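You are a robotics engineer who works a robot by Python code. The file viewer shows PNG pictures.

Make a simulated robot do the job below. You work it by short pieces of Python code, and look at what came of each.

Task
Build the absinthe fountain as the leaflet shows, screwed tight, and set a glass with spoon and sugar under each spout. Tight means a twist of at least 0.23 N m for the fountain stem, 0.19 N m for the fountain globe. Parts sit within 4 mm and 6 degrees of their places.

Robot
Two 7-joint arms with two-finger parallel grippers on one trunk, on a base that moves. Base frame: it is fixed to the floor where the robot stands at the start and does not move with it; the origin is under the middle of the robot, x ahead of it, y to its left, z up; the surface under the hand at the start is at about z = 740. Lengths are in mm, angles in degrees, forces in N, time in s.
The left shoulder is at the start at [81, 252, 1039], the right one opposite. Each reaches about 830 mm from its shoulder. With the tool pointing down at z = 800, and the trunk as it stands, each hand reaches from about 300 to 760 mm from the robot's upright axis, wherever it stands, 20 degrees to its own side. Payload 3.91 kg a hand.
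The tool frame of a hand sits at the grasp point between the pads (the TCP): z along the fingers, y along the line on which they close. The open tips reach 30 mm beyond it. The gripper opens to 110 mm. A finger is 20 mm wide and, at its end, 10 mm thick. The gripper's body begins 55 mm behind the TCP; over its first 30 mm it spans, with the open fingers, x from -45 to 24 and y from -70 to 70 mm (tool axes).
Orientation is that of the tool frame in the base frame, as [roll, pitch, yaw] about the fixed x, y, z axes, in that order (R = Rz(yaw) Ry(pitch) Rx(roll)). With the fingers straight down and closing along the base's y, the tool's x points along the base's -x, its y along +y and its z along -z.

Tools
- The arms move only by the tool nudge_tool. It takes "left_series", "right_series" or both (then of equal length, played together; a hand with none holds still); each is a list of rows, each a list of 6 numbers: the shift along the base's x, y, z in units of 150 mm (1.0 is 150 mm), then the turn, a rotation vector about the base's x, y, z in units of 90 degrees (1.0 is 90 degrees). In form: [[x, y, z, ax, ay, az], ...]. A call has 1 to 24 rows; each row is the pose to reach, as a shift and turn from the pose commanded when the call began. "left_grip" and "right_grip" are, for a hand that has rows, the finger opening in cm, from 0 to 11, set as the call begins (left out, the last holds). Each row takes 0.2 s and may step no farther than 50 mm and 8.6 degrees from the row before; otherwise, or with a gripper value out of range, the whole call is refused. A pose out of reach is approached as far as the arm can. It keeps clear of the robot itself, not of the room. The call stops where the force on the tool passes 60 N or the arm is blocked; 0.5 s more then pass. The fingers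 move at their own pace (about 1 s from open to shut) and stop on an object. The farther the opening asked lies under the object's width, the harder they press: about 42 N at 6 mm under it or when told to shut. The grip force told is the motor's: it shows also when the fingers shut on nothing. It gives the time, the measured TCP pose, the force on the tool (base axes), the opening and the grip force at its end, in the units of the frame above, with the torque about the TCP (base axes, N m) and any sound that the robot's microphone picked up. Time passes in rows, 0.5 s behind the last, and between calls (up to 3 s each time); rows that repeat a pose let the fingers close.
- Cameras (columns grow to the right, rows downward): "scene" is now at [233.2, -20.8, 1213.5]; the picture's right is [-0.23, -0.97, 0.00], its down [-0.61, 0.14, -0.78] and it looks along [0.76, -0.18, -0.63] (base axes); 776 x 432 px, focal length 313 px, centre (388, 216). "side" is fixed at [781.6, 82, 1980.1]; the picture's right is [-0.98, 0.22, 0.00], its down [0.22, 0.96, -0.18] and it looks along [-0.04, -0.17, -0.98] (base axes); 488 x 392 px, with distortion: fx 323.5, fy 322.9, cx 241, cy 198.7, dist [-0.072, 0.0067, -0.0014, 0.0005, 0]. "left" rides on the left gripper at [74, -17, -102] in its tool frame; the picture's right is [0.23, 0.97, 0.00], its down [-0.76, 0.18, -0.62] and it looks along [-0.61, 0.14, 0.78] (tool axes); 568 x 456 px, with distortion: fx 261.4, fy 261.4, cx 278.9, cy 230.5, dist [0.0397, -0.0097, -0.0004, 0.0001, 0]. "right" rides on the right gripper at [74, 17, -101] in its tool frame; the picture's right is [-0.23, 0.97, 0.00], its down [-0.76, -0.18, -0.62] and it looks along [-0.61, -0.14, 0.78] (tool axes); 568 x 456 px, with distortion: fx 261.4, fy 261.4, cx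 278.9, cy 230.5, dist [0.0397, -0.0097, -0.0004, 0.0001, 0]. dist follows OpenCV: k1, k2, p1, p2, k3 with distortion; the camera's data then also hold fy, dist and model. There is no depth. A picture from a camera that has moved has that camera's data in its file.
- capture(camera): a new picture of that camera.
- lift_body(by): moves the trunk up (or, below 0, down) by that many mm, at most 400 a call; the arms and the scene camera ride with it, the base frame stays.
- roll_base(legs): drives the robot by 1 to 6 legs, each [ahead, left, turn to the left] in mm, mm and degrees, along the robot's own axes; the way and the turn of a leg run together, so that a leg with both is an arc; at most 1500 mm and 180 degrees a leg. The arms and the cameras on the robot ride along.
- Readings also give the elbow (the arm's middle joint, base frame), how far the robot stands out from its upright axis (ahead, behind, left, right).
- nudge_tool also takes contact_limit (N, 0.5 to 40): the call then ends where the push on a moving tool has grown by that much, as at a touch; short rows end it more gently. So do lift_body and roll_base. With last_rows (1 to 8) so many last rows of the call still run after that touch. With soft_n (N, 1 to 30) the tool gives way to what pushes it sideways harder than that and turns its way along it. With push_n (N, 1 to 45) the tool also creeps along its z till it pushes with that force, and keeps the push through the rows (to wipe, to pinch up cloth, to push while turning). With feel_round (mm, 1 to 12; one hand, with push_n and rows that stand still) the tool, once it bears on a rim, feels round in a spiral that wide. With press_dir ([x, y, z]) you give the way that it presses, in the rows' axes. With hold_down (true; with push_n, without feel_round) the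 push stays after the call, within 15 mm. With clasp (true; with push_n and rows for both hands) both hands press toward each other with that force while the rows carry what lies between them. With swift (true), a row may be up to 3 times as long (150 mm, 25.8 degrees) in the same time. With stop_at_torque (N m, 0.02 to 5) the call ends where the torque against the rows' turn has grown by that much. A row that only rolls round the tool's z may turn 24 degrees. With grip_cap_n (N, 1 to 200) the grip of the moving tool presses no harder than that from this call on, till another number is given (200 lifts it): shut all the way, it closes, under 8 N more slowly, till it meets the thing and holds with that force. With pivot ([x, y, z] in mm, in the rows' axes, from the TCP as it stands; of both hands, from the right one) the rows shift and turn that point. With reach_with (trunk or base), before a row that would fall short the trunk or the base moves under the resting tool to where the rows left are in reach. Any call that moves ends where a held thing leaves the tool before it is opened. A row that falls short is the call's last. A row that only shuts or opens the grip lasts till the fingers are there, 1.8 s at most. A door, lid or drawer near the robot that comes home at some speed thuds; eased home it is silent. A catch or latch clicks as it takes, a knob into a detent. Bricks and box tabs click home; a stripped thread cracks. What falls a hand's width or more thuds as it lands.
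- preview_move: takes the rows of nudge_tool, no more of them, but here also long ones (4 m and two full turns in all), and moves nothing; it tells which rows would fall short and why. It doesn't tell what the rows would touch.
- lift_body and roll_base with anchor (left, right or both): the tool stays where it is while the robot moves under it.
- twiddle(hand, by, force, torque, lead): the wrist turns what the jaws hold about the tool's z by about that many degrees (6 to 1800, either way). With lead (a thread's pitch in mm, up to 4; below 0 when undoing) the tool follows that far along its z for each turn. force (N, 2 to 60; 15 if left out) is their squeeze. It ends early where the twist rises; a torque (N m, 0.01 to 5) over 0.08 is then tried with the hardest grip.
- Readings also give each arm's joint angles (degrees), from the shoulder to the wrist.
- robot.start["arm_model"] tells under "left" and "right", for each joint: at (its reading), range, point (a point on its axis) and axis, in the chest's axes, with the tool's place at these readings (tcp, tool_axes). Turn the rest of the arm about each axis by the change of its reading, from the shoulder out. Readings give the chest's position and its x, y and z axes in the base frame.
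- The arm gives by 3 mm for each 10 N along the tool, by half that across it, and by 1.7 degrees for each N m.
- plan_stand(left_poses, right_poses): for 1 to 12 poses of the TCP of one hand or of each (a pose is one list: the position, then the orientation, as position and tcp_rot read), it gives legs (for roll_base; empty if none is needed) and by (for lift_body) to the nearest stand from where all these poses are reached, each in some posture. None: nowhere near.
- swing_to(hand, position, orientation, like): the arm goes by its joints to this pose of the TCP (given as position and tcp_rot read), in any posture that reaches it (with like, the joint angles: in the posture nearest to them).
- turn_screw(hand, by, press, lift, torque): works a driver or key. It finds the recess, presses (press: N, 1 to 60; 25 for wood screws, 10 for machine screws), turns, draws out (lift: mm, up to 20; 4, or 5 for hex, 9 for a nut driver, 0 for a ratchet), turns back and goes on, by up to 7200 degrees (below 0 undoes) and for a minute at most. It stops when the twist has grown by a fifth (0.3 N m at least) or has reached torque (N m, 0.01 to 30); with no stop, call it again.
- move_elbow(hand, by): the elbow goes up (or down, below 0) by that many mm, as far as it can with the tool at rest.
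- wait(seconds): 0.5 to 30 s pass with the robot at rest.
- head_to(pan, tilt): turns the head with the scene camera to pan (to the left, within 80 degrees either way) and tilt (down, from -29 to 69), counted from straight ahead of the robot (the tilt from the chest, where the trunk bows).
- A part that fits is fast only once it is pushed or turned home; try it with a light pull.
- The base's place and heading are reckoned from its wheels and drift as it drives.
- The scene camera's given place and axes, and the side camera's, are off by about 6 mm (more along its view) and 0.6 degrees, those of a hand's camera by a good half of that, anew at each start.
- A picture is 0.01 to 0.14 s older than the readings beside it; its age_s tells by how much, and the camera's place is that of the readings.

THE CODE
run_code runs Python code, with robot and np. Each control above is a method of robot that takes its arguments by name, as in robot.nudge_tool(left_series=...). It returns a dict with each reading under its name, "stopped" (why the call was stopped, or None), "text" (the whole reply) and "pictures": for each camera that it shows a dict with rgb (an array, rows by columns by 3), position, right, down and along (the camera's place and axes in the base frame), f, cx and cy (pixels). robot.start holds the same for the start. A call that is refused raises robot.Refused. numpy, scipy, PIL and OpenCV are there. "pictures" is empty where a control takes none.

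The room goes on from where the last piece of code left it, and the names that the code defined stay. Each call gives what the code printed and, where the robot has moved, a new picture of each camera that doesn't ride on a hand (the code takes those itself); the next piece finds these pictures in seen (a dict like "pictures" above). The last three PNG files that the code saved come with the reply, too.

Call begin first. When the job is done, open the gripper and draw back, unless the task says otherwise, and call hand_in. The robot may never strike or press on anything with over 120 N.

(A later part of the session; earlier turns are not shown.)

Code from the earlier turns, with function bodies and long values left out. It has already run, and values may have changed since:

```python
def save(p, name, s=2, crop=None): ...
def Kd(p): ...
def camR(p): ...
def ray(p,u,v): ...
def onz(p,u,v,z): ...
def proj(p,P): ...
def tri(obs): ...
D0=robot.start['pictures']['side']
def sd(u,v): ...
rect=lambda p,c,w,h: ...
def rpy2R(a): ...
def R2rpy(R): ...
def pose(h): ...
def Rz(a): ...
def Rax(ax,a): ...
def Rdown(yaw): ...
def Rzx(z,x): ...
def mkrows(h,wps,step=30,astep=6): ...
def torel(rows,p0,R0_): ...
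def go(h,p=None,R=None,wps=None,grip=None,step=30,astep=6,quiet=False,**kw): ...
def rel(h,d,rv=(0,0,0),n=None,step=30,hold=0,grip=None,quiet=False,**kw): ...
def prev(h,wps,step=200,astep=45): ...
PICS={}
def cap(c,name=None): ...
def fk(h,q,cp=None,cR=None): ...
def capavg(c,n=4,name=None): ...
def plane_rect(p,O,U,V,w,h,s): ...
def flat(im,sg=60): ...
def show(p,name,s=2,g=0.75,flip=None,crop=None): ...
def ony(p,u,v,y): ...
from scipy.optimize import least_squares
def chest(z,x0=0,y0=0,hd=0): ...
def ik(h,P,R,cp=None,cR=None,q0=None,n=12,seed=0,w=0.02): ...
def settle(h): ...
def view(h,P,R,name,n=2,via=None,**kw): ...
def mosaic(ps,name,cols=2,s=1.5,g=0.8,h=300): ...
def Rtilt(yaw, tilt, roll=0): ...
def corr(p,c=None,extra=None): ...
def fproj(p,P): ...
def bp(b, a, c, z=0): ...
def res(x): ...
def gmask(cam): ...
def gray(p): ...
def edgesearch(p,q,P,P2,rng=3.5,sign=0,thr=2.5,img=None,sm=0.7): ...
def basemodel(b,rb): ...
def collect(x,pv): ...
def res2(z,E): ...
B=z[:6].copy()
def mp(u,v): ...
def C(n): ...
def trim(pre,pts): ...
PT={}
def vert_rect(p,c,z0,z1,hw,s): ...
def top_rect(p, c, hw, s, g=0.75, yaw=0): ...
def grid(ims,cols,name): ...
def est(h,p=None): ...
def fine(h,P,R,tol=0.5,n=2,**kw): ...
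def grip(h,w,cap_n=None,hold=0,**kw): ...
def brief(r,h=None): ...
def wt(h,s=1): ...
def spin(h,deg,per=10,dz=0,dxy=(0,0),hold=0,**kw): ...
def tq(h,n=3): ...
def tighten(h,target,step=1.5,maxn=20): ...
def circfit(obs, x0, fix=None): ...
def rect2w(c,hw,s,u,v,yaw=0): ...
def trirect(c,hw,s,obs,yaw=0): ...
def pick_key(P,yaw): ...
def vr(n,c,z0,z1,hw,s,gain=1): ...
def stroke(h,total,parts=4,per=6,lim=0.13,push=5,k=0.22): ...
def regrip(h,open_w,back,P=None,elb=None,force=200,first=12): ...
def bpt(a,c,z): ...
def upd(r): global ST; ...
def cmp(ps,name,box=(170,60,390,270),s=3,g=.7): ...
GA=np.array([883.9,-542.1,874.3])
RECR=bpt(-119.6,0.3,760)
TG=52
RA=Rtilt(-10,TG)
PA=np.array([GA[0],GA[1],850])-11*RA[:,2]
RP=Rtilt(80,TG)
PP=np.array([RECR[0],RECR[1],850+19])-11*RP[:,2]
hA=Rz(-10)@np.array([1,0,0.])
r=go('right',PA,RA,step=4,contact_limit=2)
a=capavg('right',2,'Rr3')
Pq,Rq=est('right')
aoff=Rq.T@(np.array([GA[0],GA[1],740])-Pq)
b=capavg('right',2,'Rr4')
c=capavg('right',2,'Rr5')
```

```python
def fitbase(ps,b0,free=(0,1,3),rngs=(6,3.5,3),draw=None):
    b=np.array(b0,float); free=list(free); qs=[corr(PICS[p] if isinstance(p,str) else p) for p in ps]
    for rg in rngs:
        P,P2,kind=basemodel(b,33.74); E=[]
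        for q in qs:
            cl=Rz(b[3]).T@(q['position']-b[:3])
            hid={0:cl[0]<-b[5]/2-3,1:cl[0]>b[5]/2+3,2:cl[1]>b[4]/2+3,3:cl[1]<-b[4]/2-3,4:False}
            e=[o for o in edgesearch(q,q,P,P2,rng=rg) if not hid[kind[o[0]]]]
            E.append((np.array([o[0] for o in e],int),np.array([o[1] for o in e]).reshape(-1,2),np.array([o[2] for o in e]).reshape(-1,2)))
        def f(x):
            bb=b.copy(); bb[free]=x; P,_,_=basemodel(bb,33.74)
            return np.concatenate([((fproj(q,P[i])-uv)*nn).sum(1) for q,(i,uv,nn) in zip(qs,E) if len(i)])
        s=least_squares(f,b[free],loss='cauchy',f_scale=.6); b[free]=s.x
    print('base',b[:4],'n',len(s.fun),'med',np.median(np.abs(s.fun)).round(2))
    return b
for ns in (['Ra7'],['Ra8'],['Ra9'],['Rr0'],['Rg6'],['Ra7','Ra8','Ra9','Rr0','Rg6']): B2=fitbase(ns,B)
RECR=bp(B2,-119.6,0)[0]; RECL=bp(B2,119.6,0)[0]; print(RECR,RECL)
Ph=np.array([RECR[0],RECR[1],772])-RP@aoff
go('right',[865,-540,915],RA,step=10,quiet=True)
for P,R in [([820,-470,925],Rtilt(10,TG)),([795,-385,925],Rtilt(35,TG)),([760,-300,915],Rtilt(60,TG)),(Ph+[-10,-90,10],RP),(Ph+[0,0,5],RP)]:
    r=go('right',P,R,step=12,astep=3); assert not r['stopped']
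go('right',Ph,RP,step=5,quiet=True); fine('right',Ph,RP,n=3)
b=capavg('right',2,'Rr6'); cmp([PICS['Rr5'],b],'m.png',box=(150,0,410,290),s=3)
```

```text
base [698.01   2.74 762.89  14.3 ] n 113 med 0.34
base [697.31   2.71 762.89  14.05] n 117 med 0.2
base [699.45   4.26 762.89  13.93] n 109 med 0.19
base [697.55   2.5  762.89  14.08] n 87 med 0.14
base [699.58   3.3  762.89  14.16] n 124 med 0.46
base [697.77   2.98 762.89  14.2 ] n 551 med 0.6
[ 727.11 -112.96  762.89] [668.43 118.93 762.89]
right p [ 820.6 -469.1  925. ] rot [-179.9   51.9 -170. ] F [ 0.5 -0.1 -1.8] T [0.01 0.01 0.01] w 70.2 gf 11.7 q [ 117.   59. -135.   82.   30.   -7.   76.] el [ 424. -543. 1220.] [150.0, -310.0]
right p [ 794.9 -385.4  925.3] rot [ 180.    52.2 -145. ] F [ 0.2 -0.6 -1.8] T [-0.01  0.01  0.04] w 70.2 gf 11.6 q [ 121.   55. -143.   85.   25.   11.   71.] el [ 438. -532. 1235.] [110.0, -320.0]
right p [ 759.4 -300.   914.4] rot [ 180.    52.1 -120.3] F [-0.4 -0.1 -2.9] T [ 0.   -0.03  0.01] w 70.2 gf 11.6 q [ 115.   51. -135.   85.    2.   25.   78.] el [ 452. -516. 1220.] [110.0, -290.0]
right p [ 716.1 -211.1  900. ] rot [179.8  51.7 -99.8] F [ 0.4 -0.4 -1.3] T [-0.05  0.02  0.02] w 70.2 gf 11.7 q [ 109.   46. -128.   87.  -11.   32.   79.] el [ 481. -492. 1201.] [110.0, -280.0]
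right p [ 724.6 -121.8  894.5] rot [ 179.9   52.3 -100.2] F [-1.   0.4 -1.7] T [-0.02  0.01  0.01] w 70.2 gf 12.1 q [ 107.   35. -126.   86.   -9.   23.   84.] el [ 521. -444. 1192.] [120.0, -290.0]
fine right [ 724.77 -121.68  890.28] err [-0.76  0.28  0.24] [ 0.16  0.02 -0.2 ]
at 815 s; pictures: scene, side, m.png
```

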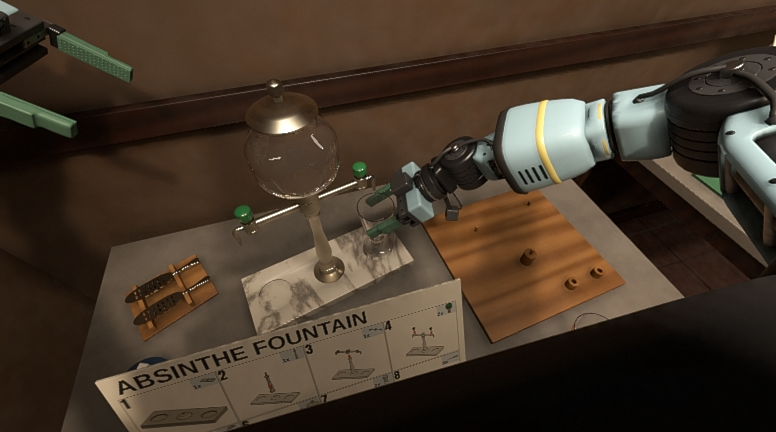

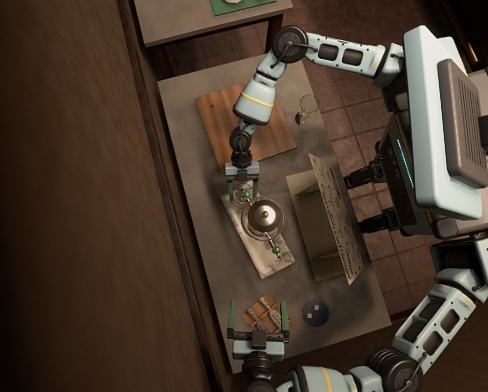

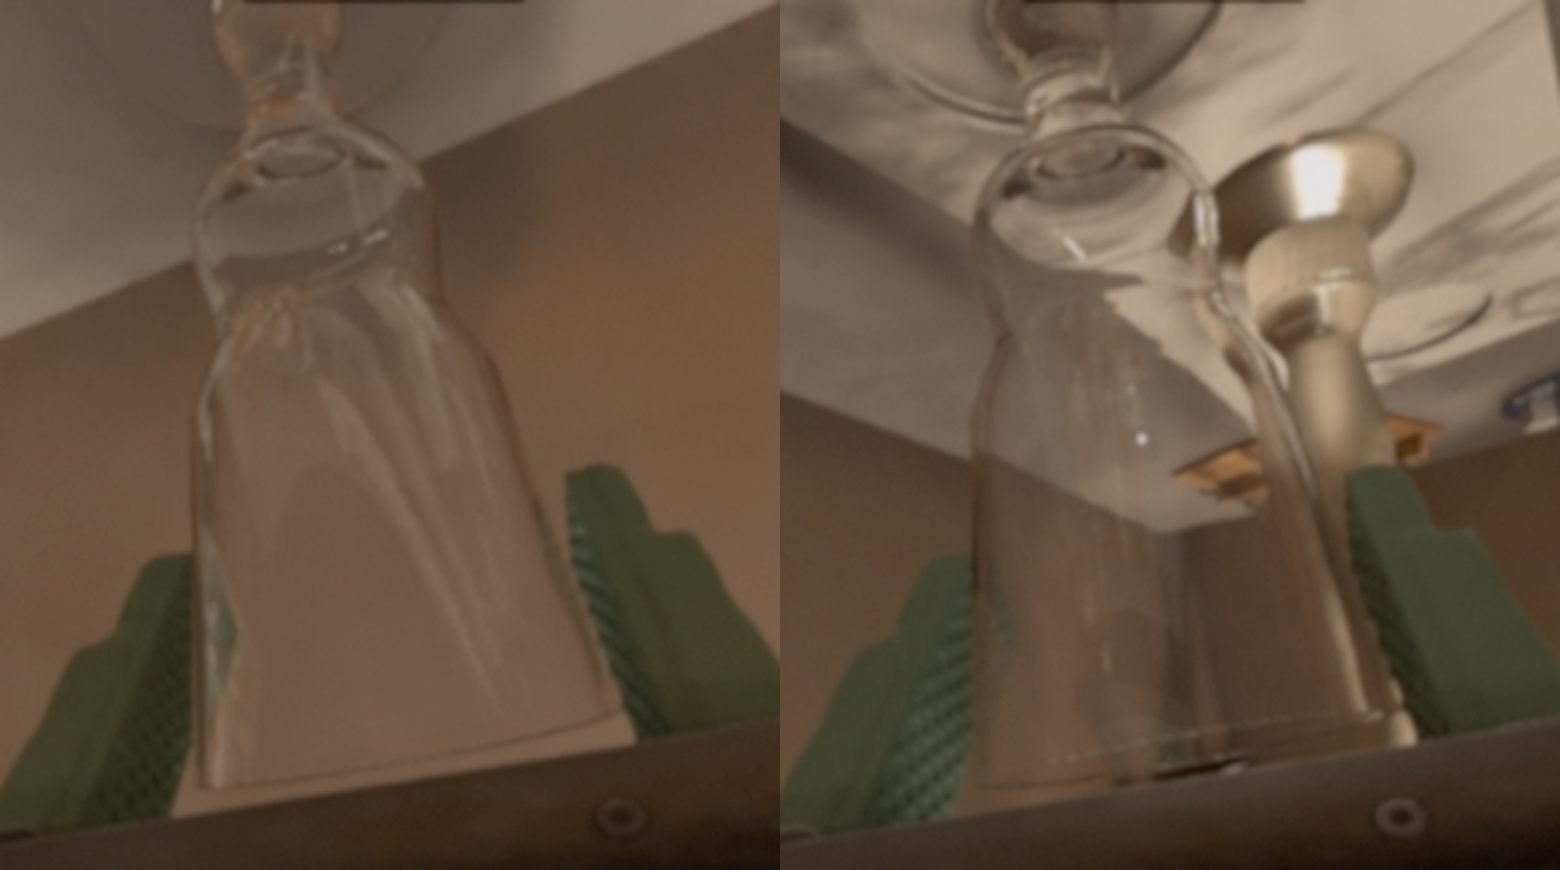

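```python
W=[([790,230,1000],Rtilt(-105,45)),([800,150,890],Rtilt(-105,42)),([795,50,855],Rtilt(-105,42))]
prev('left',W,step=80,astep=20)
d=view('left',*W[2],'Lr6',via=W[:2]); c=capavg('scene',4,'Sr6')
grid([vr(n,RECR,735,835,55,7,1.1) for n in ['Lr6','Sr6']],2,'m.png'); show(d,'l.png')
```

```text
every row is in reach
left p [794.5  50.  853.5] rot [-179.7   42.3   75.1] F [ 0.2  0.7 -0.6] T [0.03 0.01 0.  ] w 110.0 gf 0.1 q [ 87.   6. -87.  25. 125. -74. -99.] el [ 547.  240. 1096.] [70.0, -270.0]
at 818 s; pictures: scene, side, m.png, l.png
```

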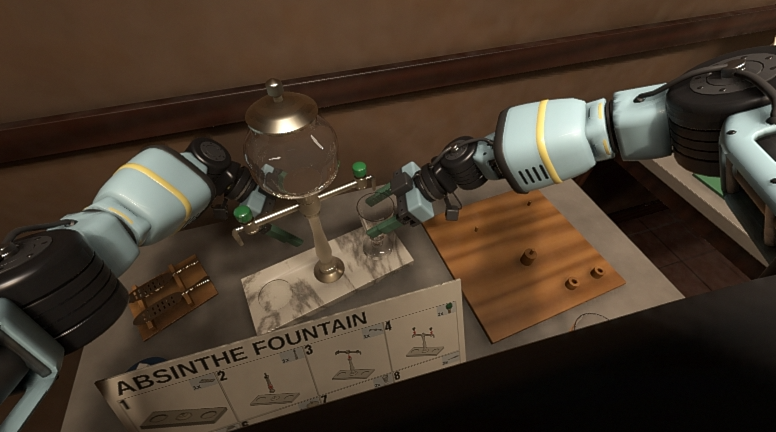

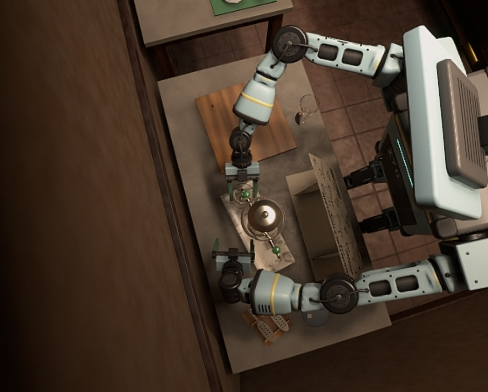

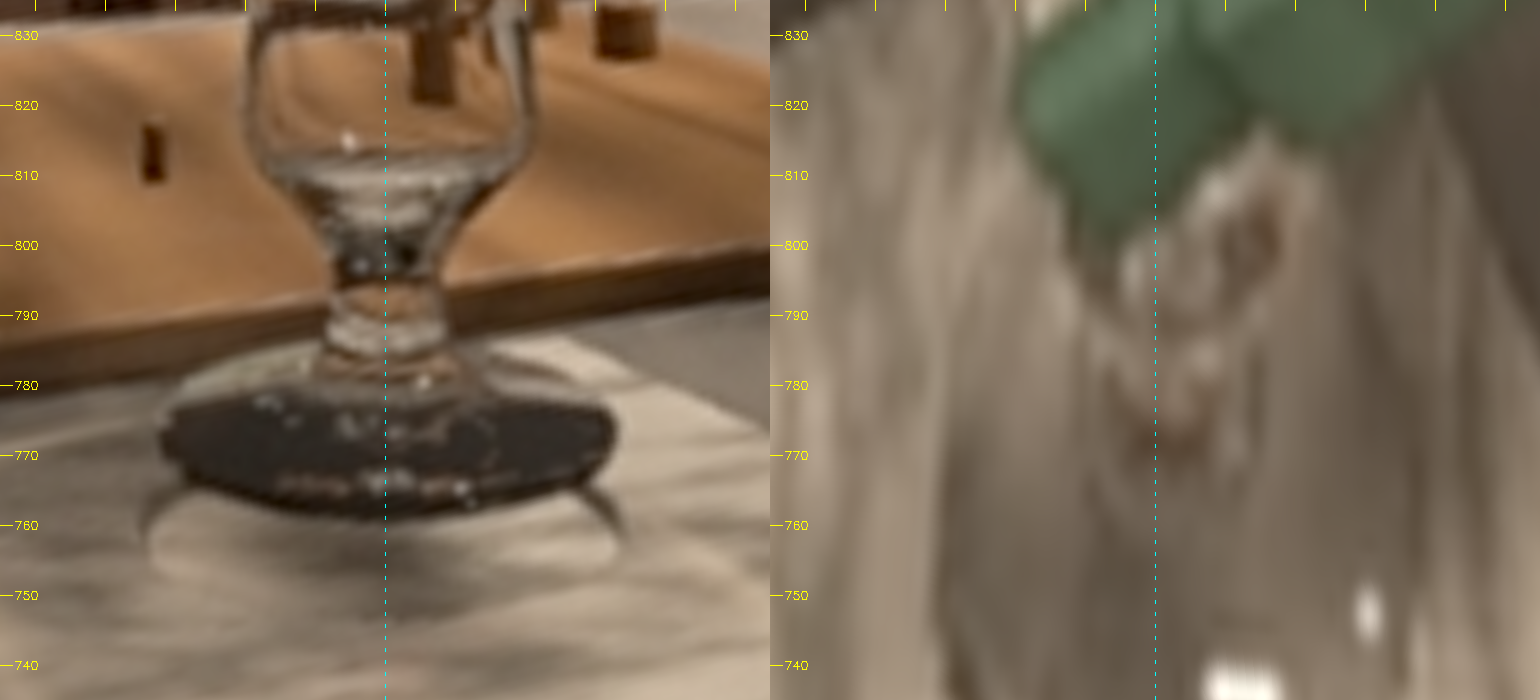

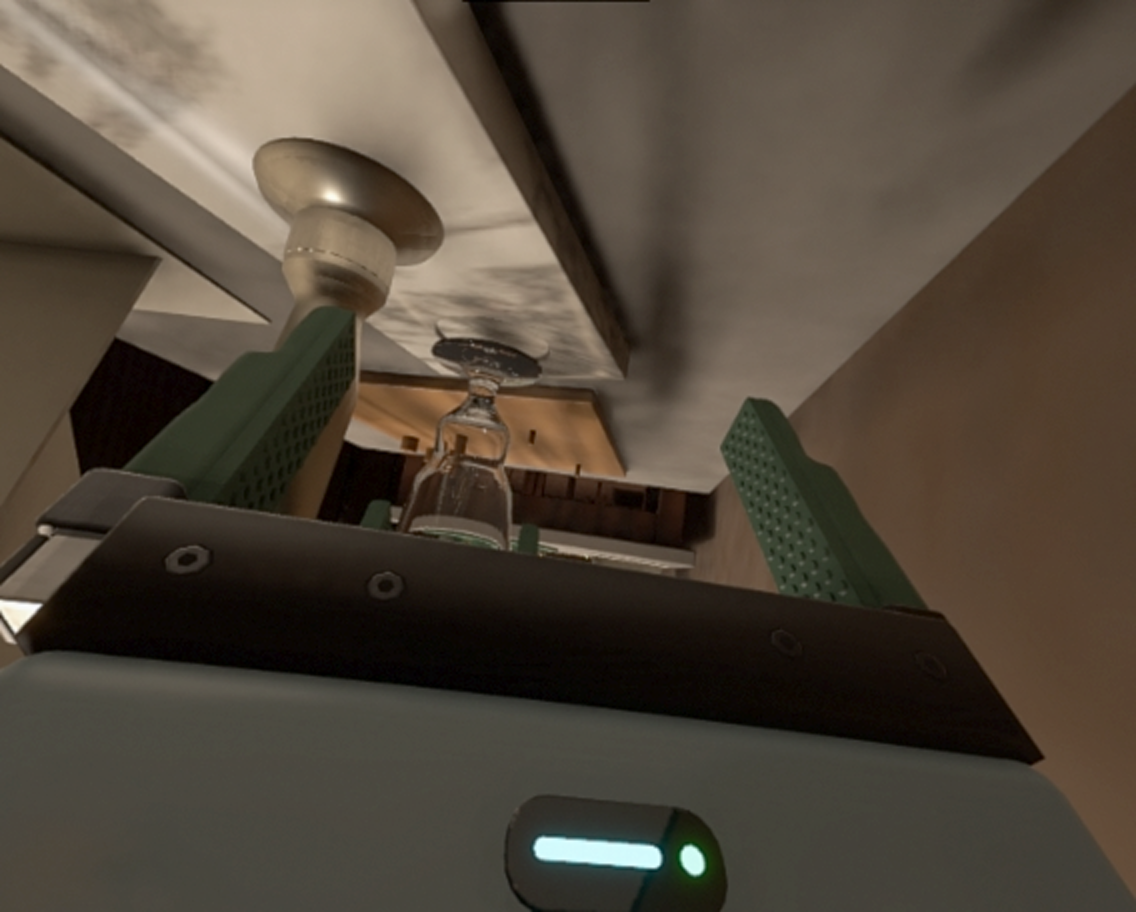

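```python
r=rel('right',[.7,-.5,-7],n=7,contact_limit=3,quiet=True)
d=capavg('left',2,'Lr7')
if not r['stopped']: r=rel('right',[0,0,-12],n=20,contact_limit=3)
wt('right',1)
d=capavg('left',2,'Lr8')
grid([vr(n,RECR,735,835,55,7,1.1) for n in ['Lr7','Lr8']],2,'m.png'); print(est('right')[0]+est('right')[1]@aoff)
```

```text
right p [ 726.3 -122.8  874.6] rot [ 179.9   52.2 -100.4] F [-0.8 -0.1 -0.3] T [0.02 0.05 0.01] w 70.2 gf 12.7 q [ 104.   34. -125.   84.   -9.   24.   82.] el [ 517. -436. 1177.] [120.0, -290.0]
STOPPED stopped in row 20 (right hand): the force on the tool changed by as much as was asked; the commanded pose now lies on the row's line, as far along as the tool got
  >> ["stopped in row 20 (right hand): the force on the tool changed by as much as was asked; the commanded pose now lies on the row's line, as far along as the tool got"]
right p [ 726.3 -122.8  874.6] rot [ 179.9   52.2 -100.4] F [ 0.5 -0.6  1. ] T [-0.02  0.01  0.01] w 70.2 gf 11.9 q [ 104.   34. -125.   84.   -9.   24.   82.] el [ 517. -436. 1177.]
[ 727.24 -112.87  756.29]
at 825 s; pictures: scene, side, m.png
```

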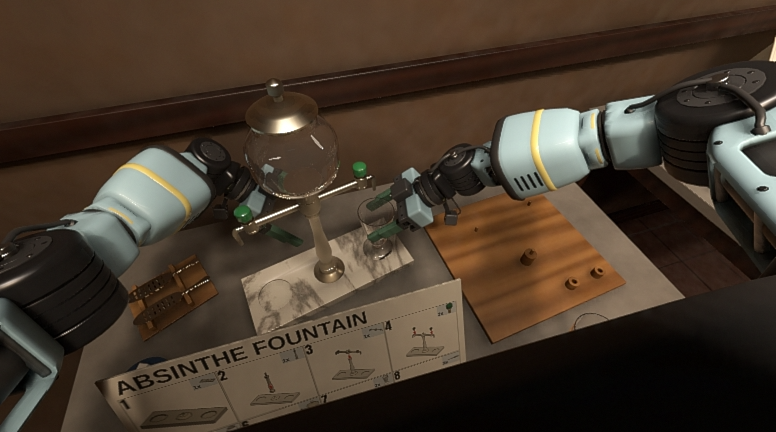

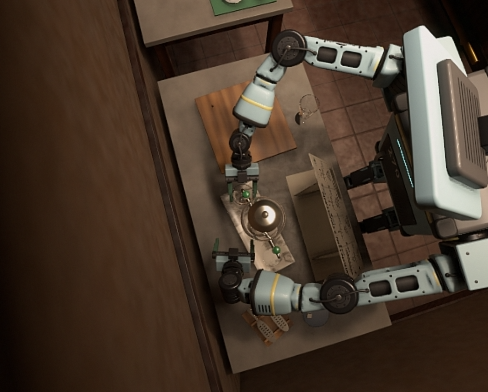

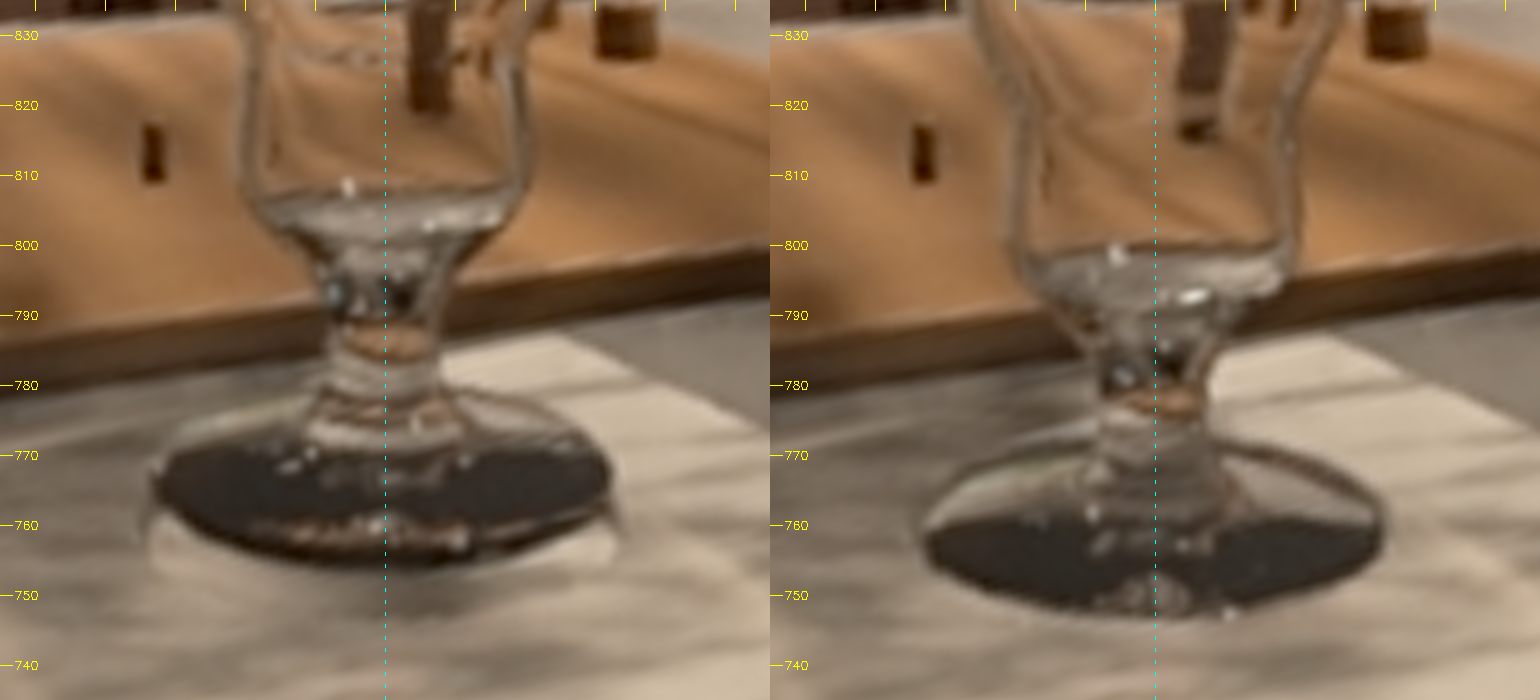

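```python
grip('right',80,hold=5); grip('right',104,cap_n=20,hold=4)
hP=Rz(80)@np.array([1,0,0.])
r=rel('right',-hP*95+[0,0,10],step=8,contact_limit=3)
a=capavg('right',2,'Rr9'); d=capavg('left',2,'Lr9')
go('left',wps=[([800,150,890],Rtilt(-105,42)),([790,230,1000],Rtilt(-105,45)),([700,330,1080],Rtilt(-60,20))],step=20,astep=5)
grid([vr(n,RECR,735,905,55,5,1.1) for n in ['Rr9','Lr9']],2,'m.png')
```

```text
right p [ 726.5 -122.8  874.6] rot [ 179.8   52.3 -100. ] F [-0.3 -0.1  0.4] T [0.   0.   0.01] w 80.1 gf 0.0 q [ 104.   34. -125.   83.  -10.   24.   82.] el [ 521. -437. 1178.] [120.0, -290.0]
right p [ 726.5 -122.8  874.6] rot [ 179.8   52.3 -100. ] F [ 0.2 -0.5  0.4] T [-0.02  0.01 -0.03] w 104.4 gf 0.2 q [ 104.   34. -125.   83.  -10.   24.   82.] el [ 521. -437. 1178.] [120.0, -290.0]
right p [ 709.1 -216.3  884.6] rot [ 179.8   52.3 -100. ] F [ 0.9 -0.4  0. ] T [ 0.02 -0.03 -0.02] w 104.4 gf 0.1 q [ 106.   47. -126.   86.  -12.   32.   78.] el [ 478. -495. 1186.] [110.0, -280.0]
left p [ 701.2  330.7 1080.3] rot [179.9  20.  119.8] F [0. 0. 0.] T [0.02 0.03 0.01] w 110.0 gf 0.1 q [115.  66. -92.  98. 103. -77. -29.] el [ 392.  525. 1232.] [140.0, -200.0]
at 838 s; pictures: scene, side, m.png
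```

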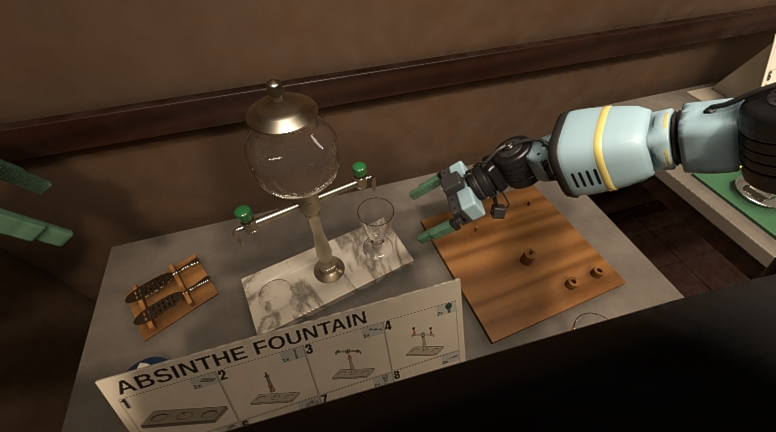

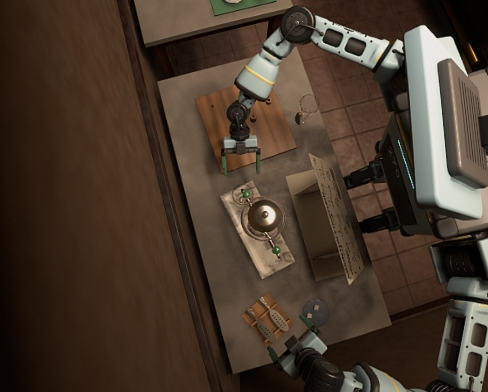

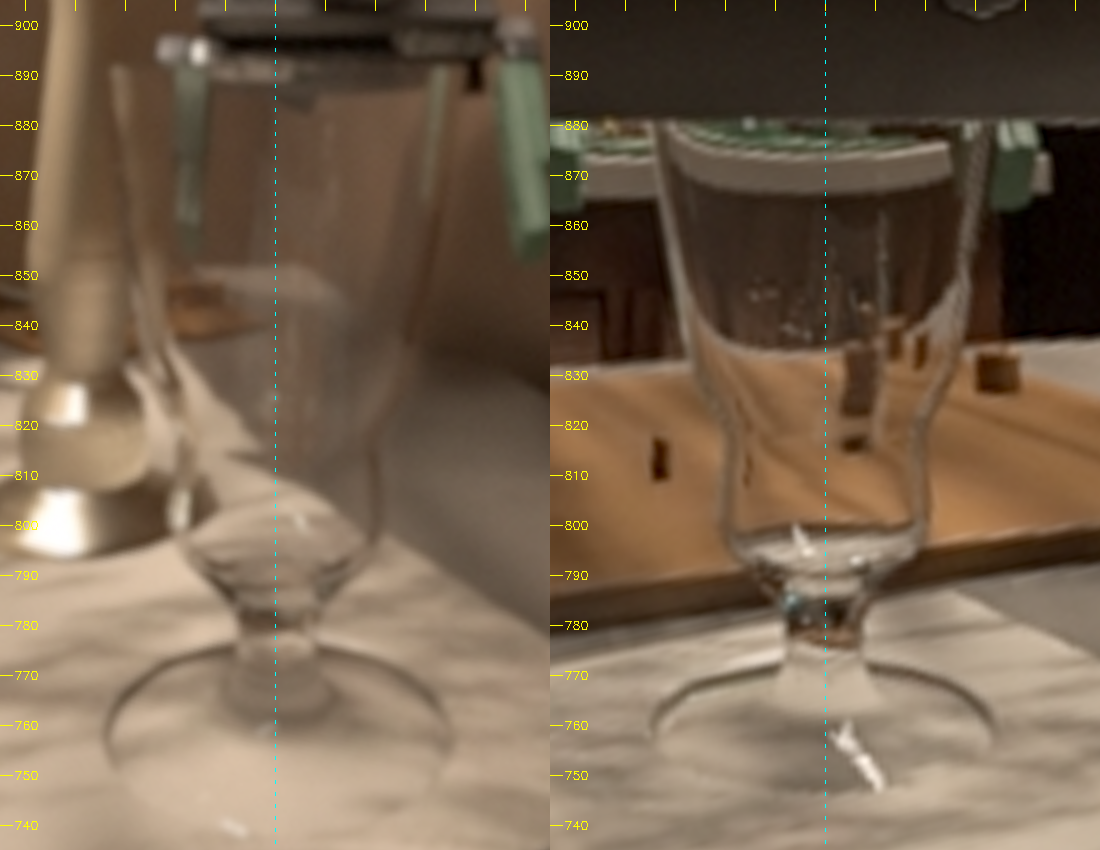

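```python
go('right',wps=[([690,-330,980],Rtilt(60,30)),([600,-450,1080],Rdown(20))],step=25,astep=6)
view('left',[730,330,940],Rdown(0),'Lp0')
view('left',[720,300,900],Rdown(75),'Lp1')
view('left',[720,380,900],Rdown(-90),'Lp2',via=[([720,340,930],Rdown(0))])
view('left',[580,380,900],Rdown(-90),'Lp3')
view('left',[600,370,900],Rdown(-170),'Lp4')
view('left',[590,380,1000],Rtilt(-110,30),'Lp5')
mosaic([PICS['Lp%d'%i] for i in range(6)],'m.png')
```

```text
SHORT [ 43.3  57.1 -47.9]
right p [ 643.3 -392.9 1032.1] rot [ 177.2   14.2 -140.9] F [ 0.6 -0.3 -0.2] T [ 0.03  0.02 -0.02] w 104.4 gf 0.1 q [ 153.   67. -146.  110.  -73.   59.  172.] el [ 353. -572. 1300.] [0.0, -340.0]
  >> ['right hand out of reach, approached as far as the arm can: row 12 (row 12: joint 3, 7 at its end (1 is at the shoulder); short by 7.0 mm and 2.0 degrees)']
left p [729.4 329.2 940.1] rot [ 179.9   -0.1 -179.8] F [-0.1 -0.5 -0.1] T [ 0.01 -0.02  0.02] w 110.0 gf 0.1 q [ 109.   50. -105.   85.   92.  -76.   35.] el [ 468.  474. 1206.] [200.0, -130.0]
left p [720.8 300.8 899. ] rot [-179.9   -0.3 -104.9] F [ 0.5 -0.5 -0.1] T [0.01 0.   0.02] w 110.0 gf 0.1 q [ 104.   48. -105.   86.   89.  -71.  114.] el [ 475.  462. 1186.] [280.0, -50.0]
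left p [720.1 378.7 900.3] rot [-179.8    0.4   90.2] F [ 1.  -0.2  0.1] T [ 0.01 -0.01 -0.01] w 110.0 gf 0.1 q [ 104.   54. -106.   82.   91.  -71.  -62.] el [ 446.  488. 1190.] [110.0, -230.0]
left p [577.9 380.  899.1] rot [179.7   0.   90.1] F [-0.1 -0.1  0.4] T [-0.03 -0.04 -0.03] w 110.0 gf 0.1 q [ 103.   76. -107.  115.   79.  -71.  -48.] el [ 341.  551. 1193.] [120.0, -220.0]
left p [601.5 369.7 900.3] rot [-179.8   -0.2    9.9] F [-0.5 -0.4 -0.1] T [ 0.   -0.02  0.  ] w 110.0 gf 0.0 q [ 107.   71. -111.  111.   81.  -70. -128.] el [ 367.  538. 1202.] [40.0, -300.0]
left p [589.8 380.7 999.7] rot [180.  30.  70.] F [0.2 1.4 0.3] T [ 0.02  0.   -0.04] w 110.0 gf 0.1 q [ 109.   78. -100.  100.  119.  -82.  -93.] el [ 330.  553. 1213.] [80.0, -270.0]
at 859 s; pictures: scene, side, m.png
```

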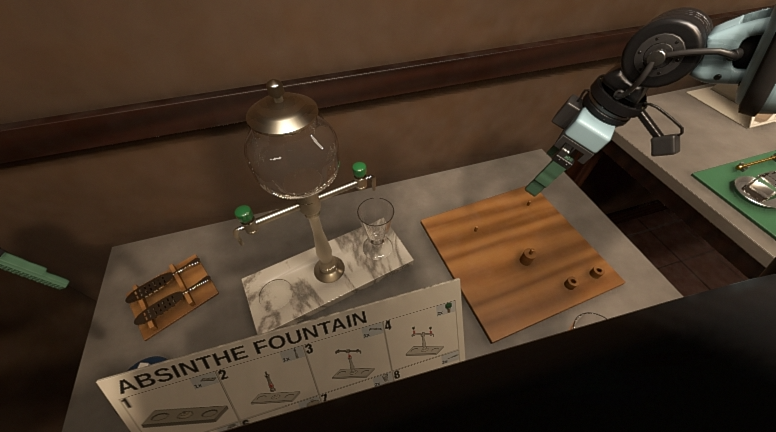

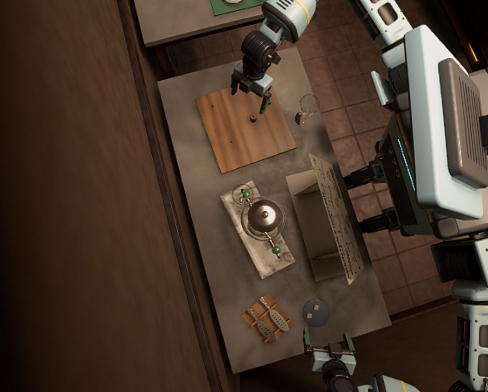

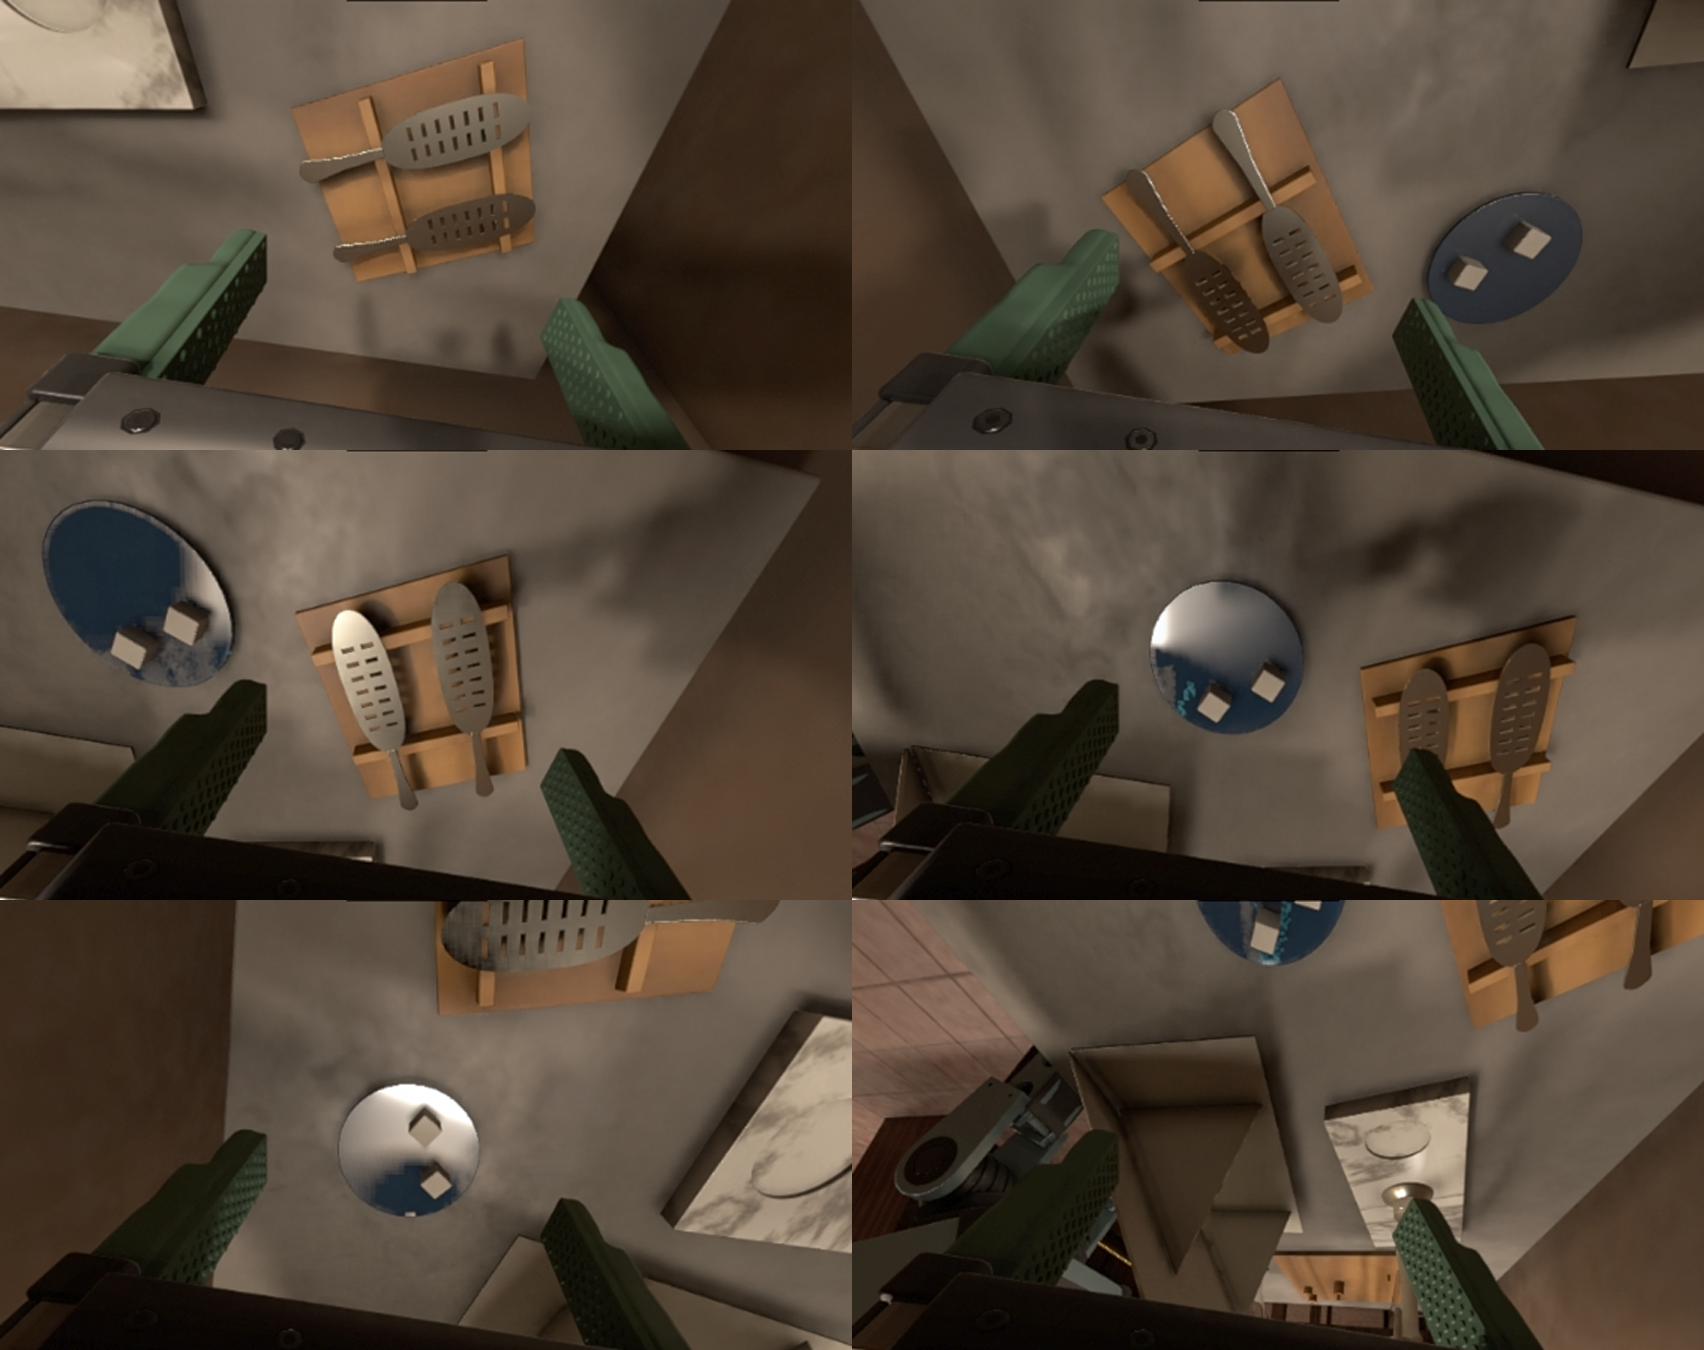

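```python
for k,pts in dict(s1h=[(301,172),(1221,111),(410,809)],s1t=[(530,110),(1333,322),(345,611)],s2h=[(334,254),(1132,170),(486,796)],s2t=[(536,208),(1262,353),(453,582)],cA=[(1532,243),(128,649),(1212,706),(436,1184)],cB=[(1469,275),(181,621),(1268,684),(426,1131)],rackFR=[(291,107),(1281,78),(369,799),(1377,829),(714,993)],footBL=[(1630,68),(133,747),(1170,786),(521,1236),(1255,1036)]).items():
    PT[k],e=trim('Lp',pts); print(k,PT[k],e)
for k in('s1','s2'):
    d=PT[k+'t']-PT[k+'h']; print(k,np.linalg.norm(d),np.degrees(np.arctan2(d[1],d[0])))
c1=(PT['s1h']+PT['s1t'])/2; y1=np.degrees(np.arctan2(*(PT['s1t']-PT['s1h'])[[1,0]]))-90
grid([top_rect(C(n),c1,(95,25),8,yaw=y1) for n in ['Lp0','Lp1','Lp2']],1,'m.png')
cs=(PT['cA']+PT['cB'])/2
grid([top_rect(C(n),cs,40,9) for n in ['Lp1','Lp2','Lp3','Lp4']],2,'m2.png')
```

```text
s1h [743.71 254.35 762.8 ] [0.6, 0.2, 0.7]
s1t [675.8  389.62 764.58] [1.0, 0.6, 0.8]
s2h [798.04 281.51 763.  ] [0.9, 0.3, 1.2]
s2t [730.07 417.66 764.5 ] [1.1, 0.4, 1.4]
cA [552.77 334.81 761.25] [1.1, 1.4, 0.6, 1.6]
cB [584.89 357.37 759.63] [0.7, 2.5, 0.5, 2.3]
rackFR [710.9  242.5  747.14] [1.4, 0.5, 0.9, 0.1, 2.0]
footBL [527.6  246.28 743.  ] [1.9, 2.5, 0.3, 2.5, 0.5]
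s1 151.37199202231807 116.65768208621034
s2 152.1913518372958 116.53127279650015
at 859 s; pictures: m.png, m2.png
```

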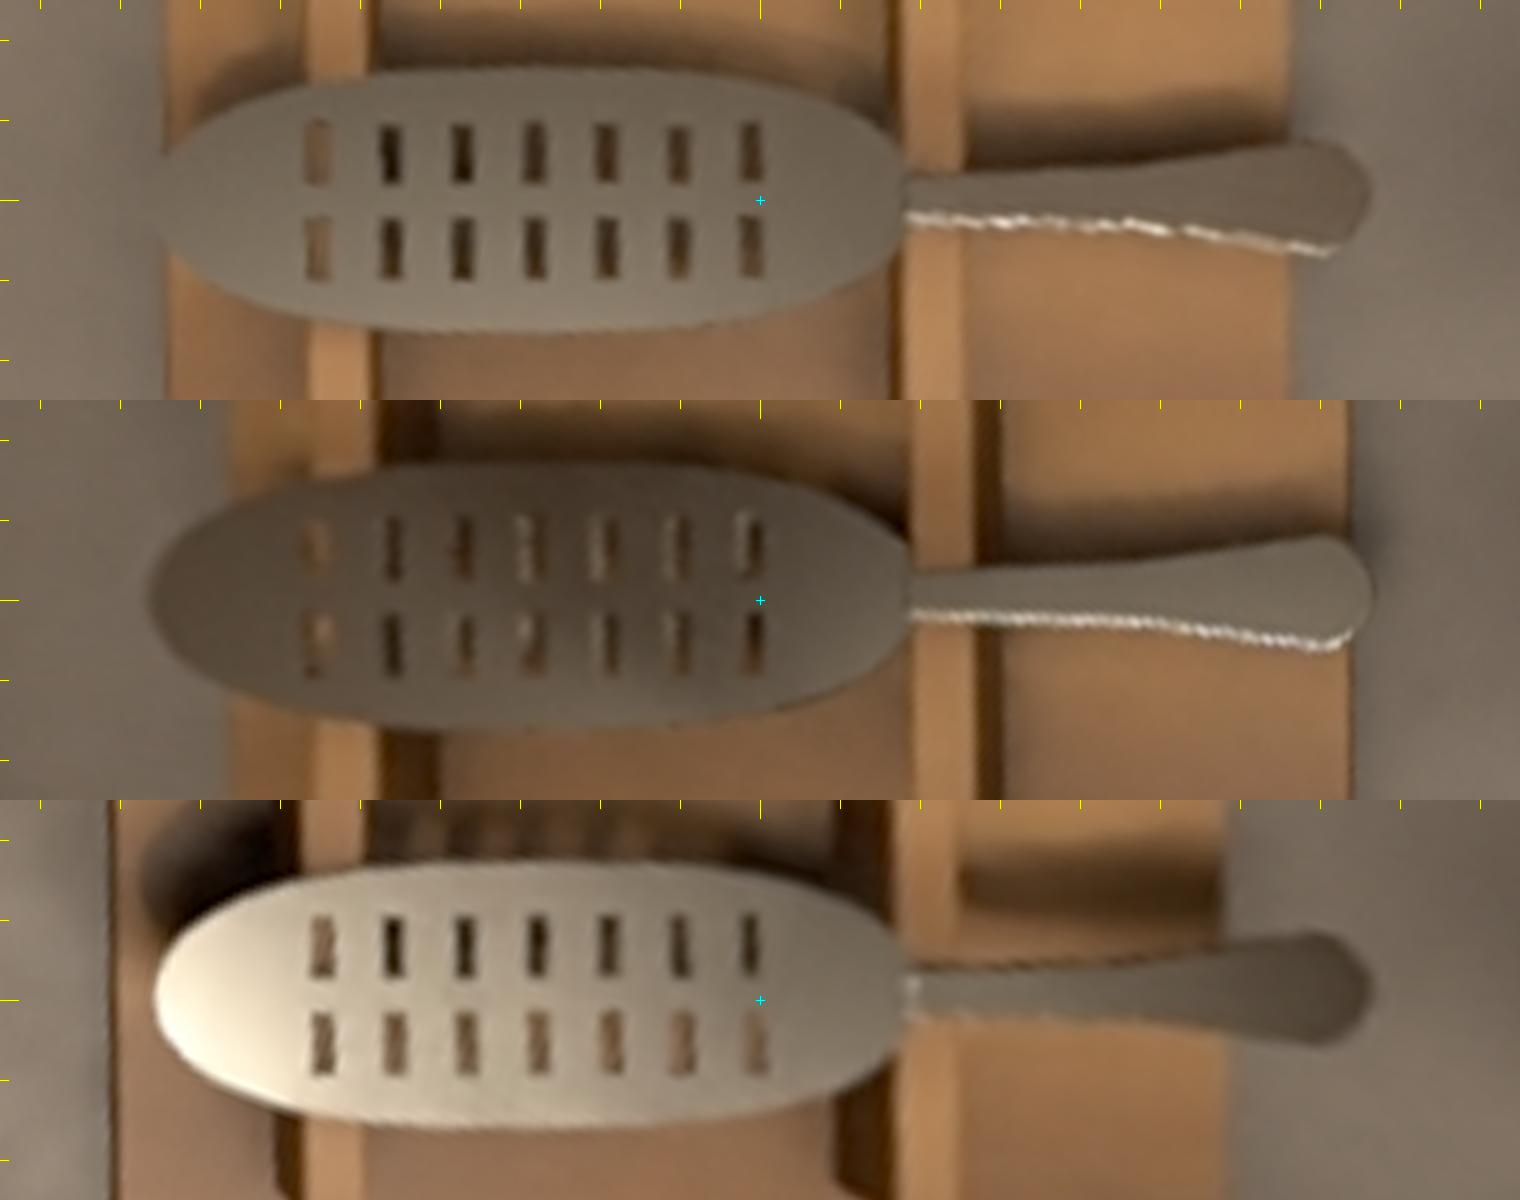

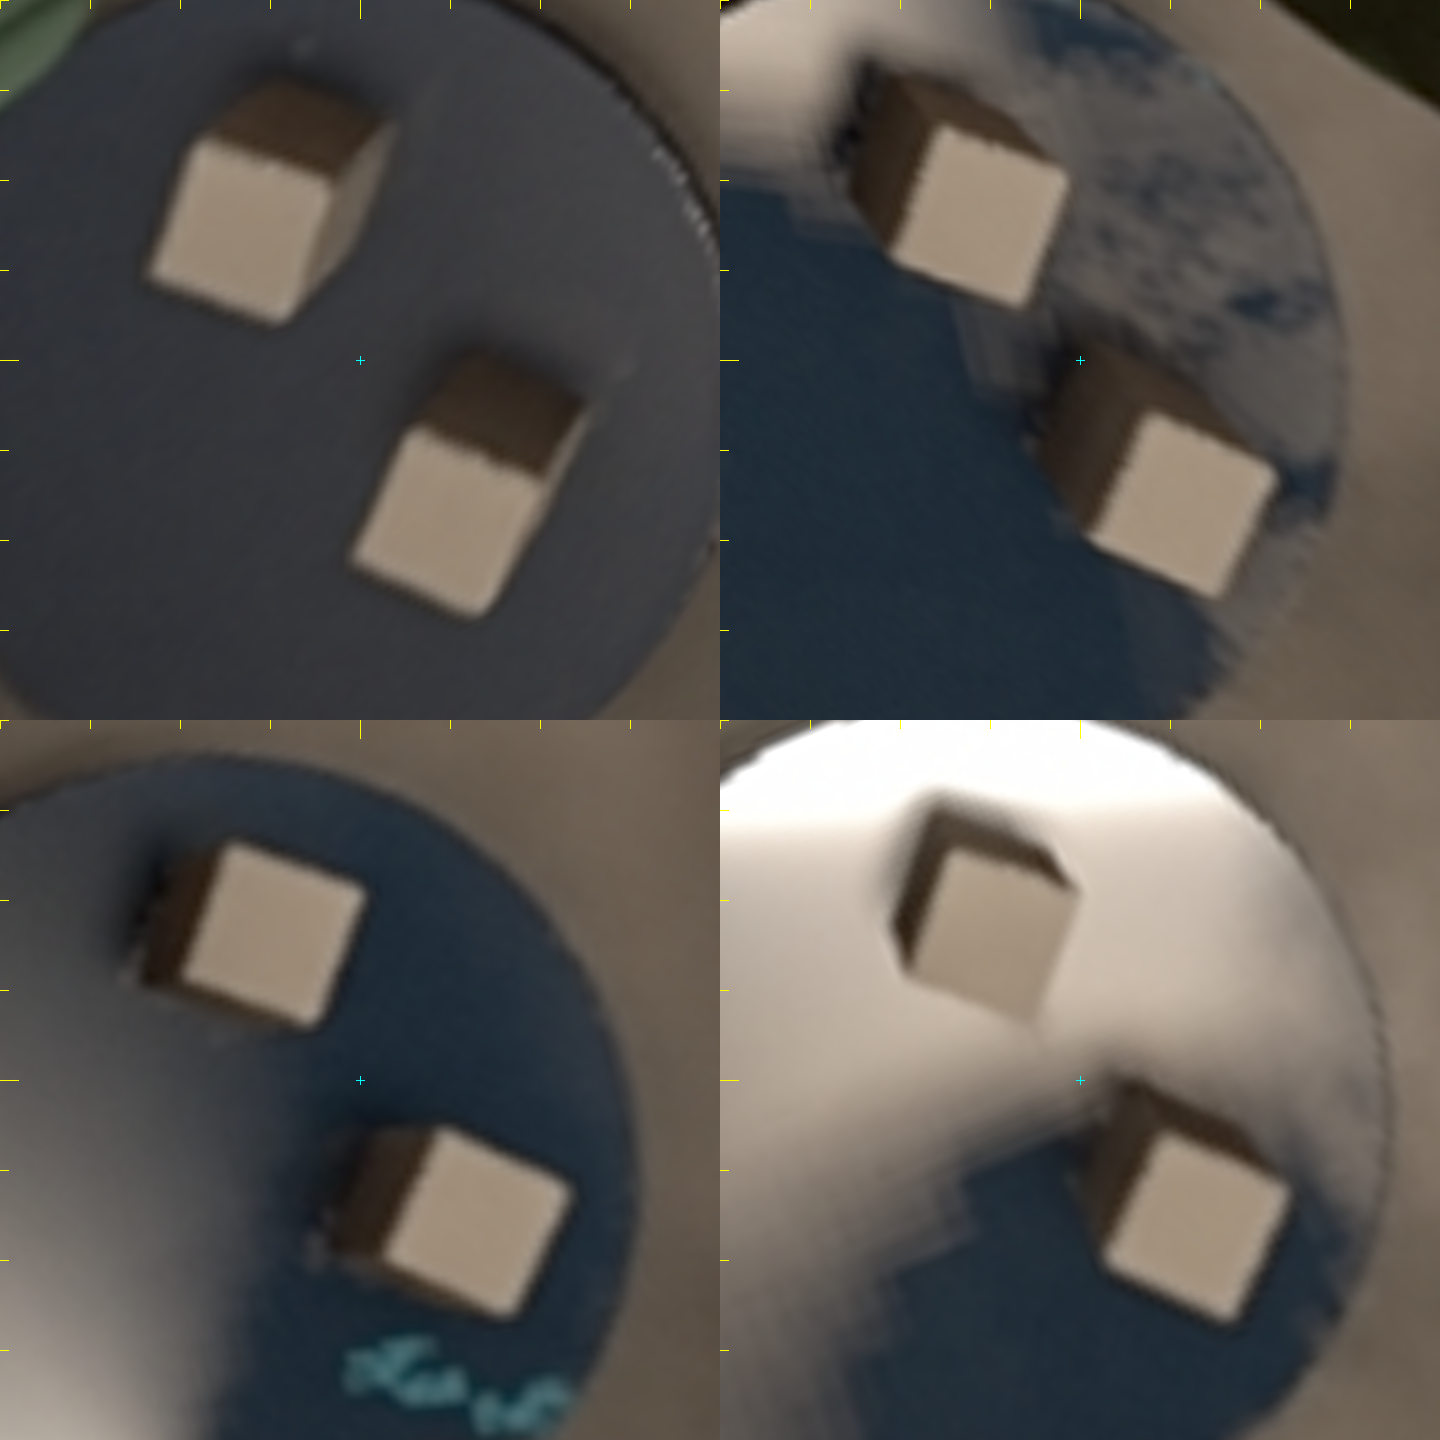

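```python
print(onz(D0,465,30,0),onz(D0,485,70,0),onz(D0,465,30,1000))
print('next table',onz(D0,147,46,740),onz(D0,292,8,740))
Sr=PICS['Sright']; print('stool',onz(Sr,905/1.5,195/1.5,0),'legs',onz(Sr,705/1.5,272/1.5,0))
rel('right',[0,-40,70],step=20)
r=upd(robot.swing_to(hand='right',position=[560,-500,1130],orientation=[180,0,180],like=[110,90,-85,115,100,-100,25])); brief(r,'right')
go('left',wps=[([580,400,1100],Rtilt(-40,30))],step=30,astep=7)
upd(robot.head_to(pan=-80,tilt=50)); show(cap('scene'),'s.png',2)
upd(robot.head_to(pan=0,tilt=50))
```

```text
[-1161.08 -1123.86     0.  ] [-1185.88  -788.06    -0.  ] [-179.98 -514.87 1000.  ]
next table [ 984.4  -884.17  740.  ] [ 319.81 -932.21  740.  ]
stool [ -445.29 -3288.62     0.  ] legs [  436.85 -1968.93     0.  ]
right p [ 643.6 -433.2 1102.4] rot [ 177.1   14.3 -140.9] F [-1.   0.5  0.6] T [0.04 0.02 0.01] w 104.4 gf 0.0 q [ 150.   75. -125.  105.  -73.   79.  168.] el [ 324. -588. 1271.] [0.0, -340.0]
right p [ 559.  -500.3 1129.8] rot [-179.9   -0.1 -180. ] F [ 0.2  0.2 -0.6] T [-0.01  0.03 -0.04] w 104.4 gf 0.0 q [ 121.   86.  -83.  111.   98. -108.   26.] el [ 286. -600. 1225.]
left p [ 580.5  400.6 1100.8] rot [179.8  30.2 140.4] F [-0.3  0.3 -0.6] T [-0.02  0.02  0.01] w 110.0 gf 0.0 q [121.  97. -91. 123. 102. -71. -14.] el [ 221.  567. 1205.] [150.0, -180.0]
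at 872 s; pictures: scene, side, s.png
```

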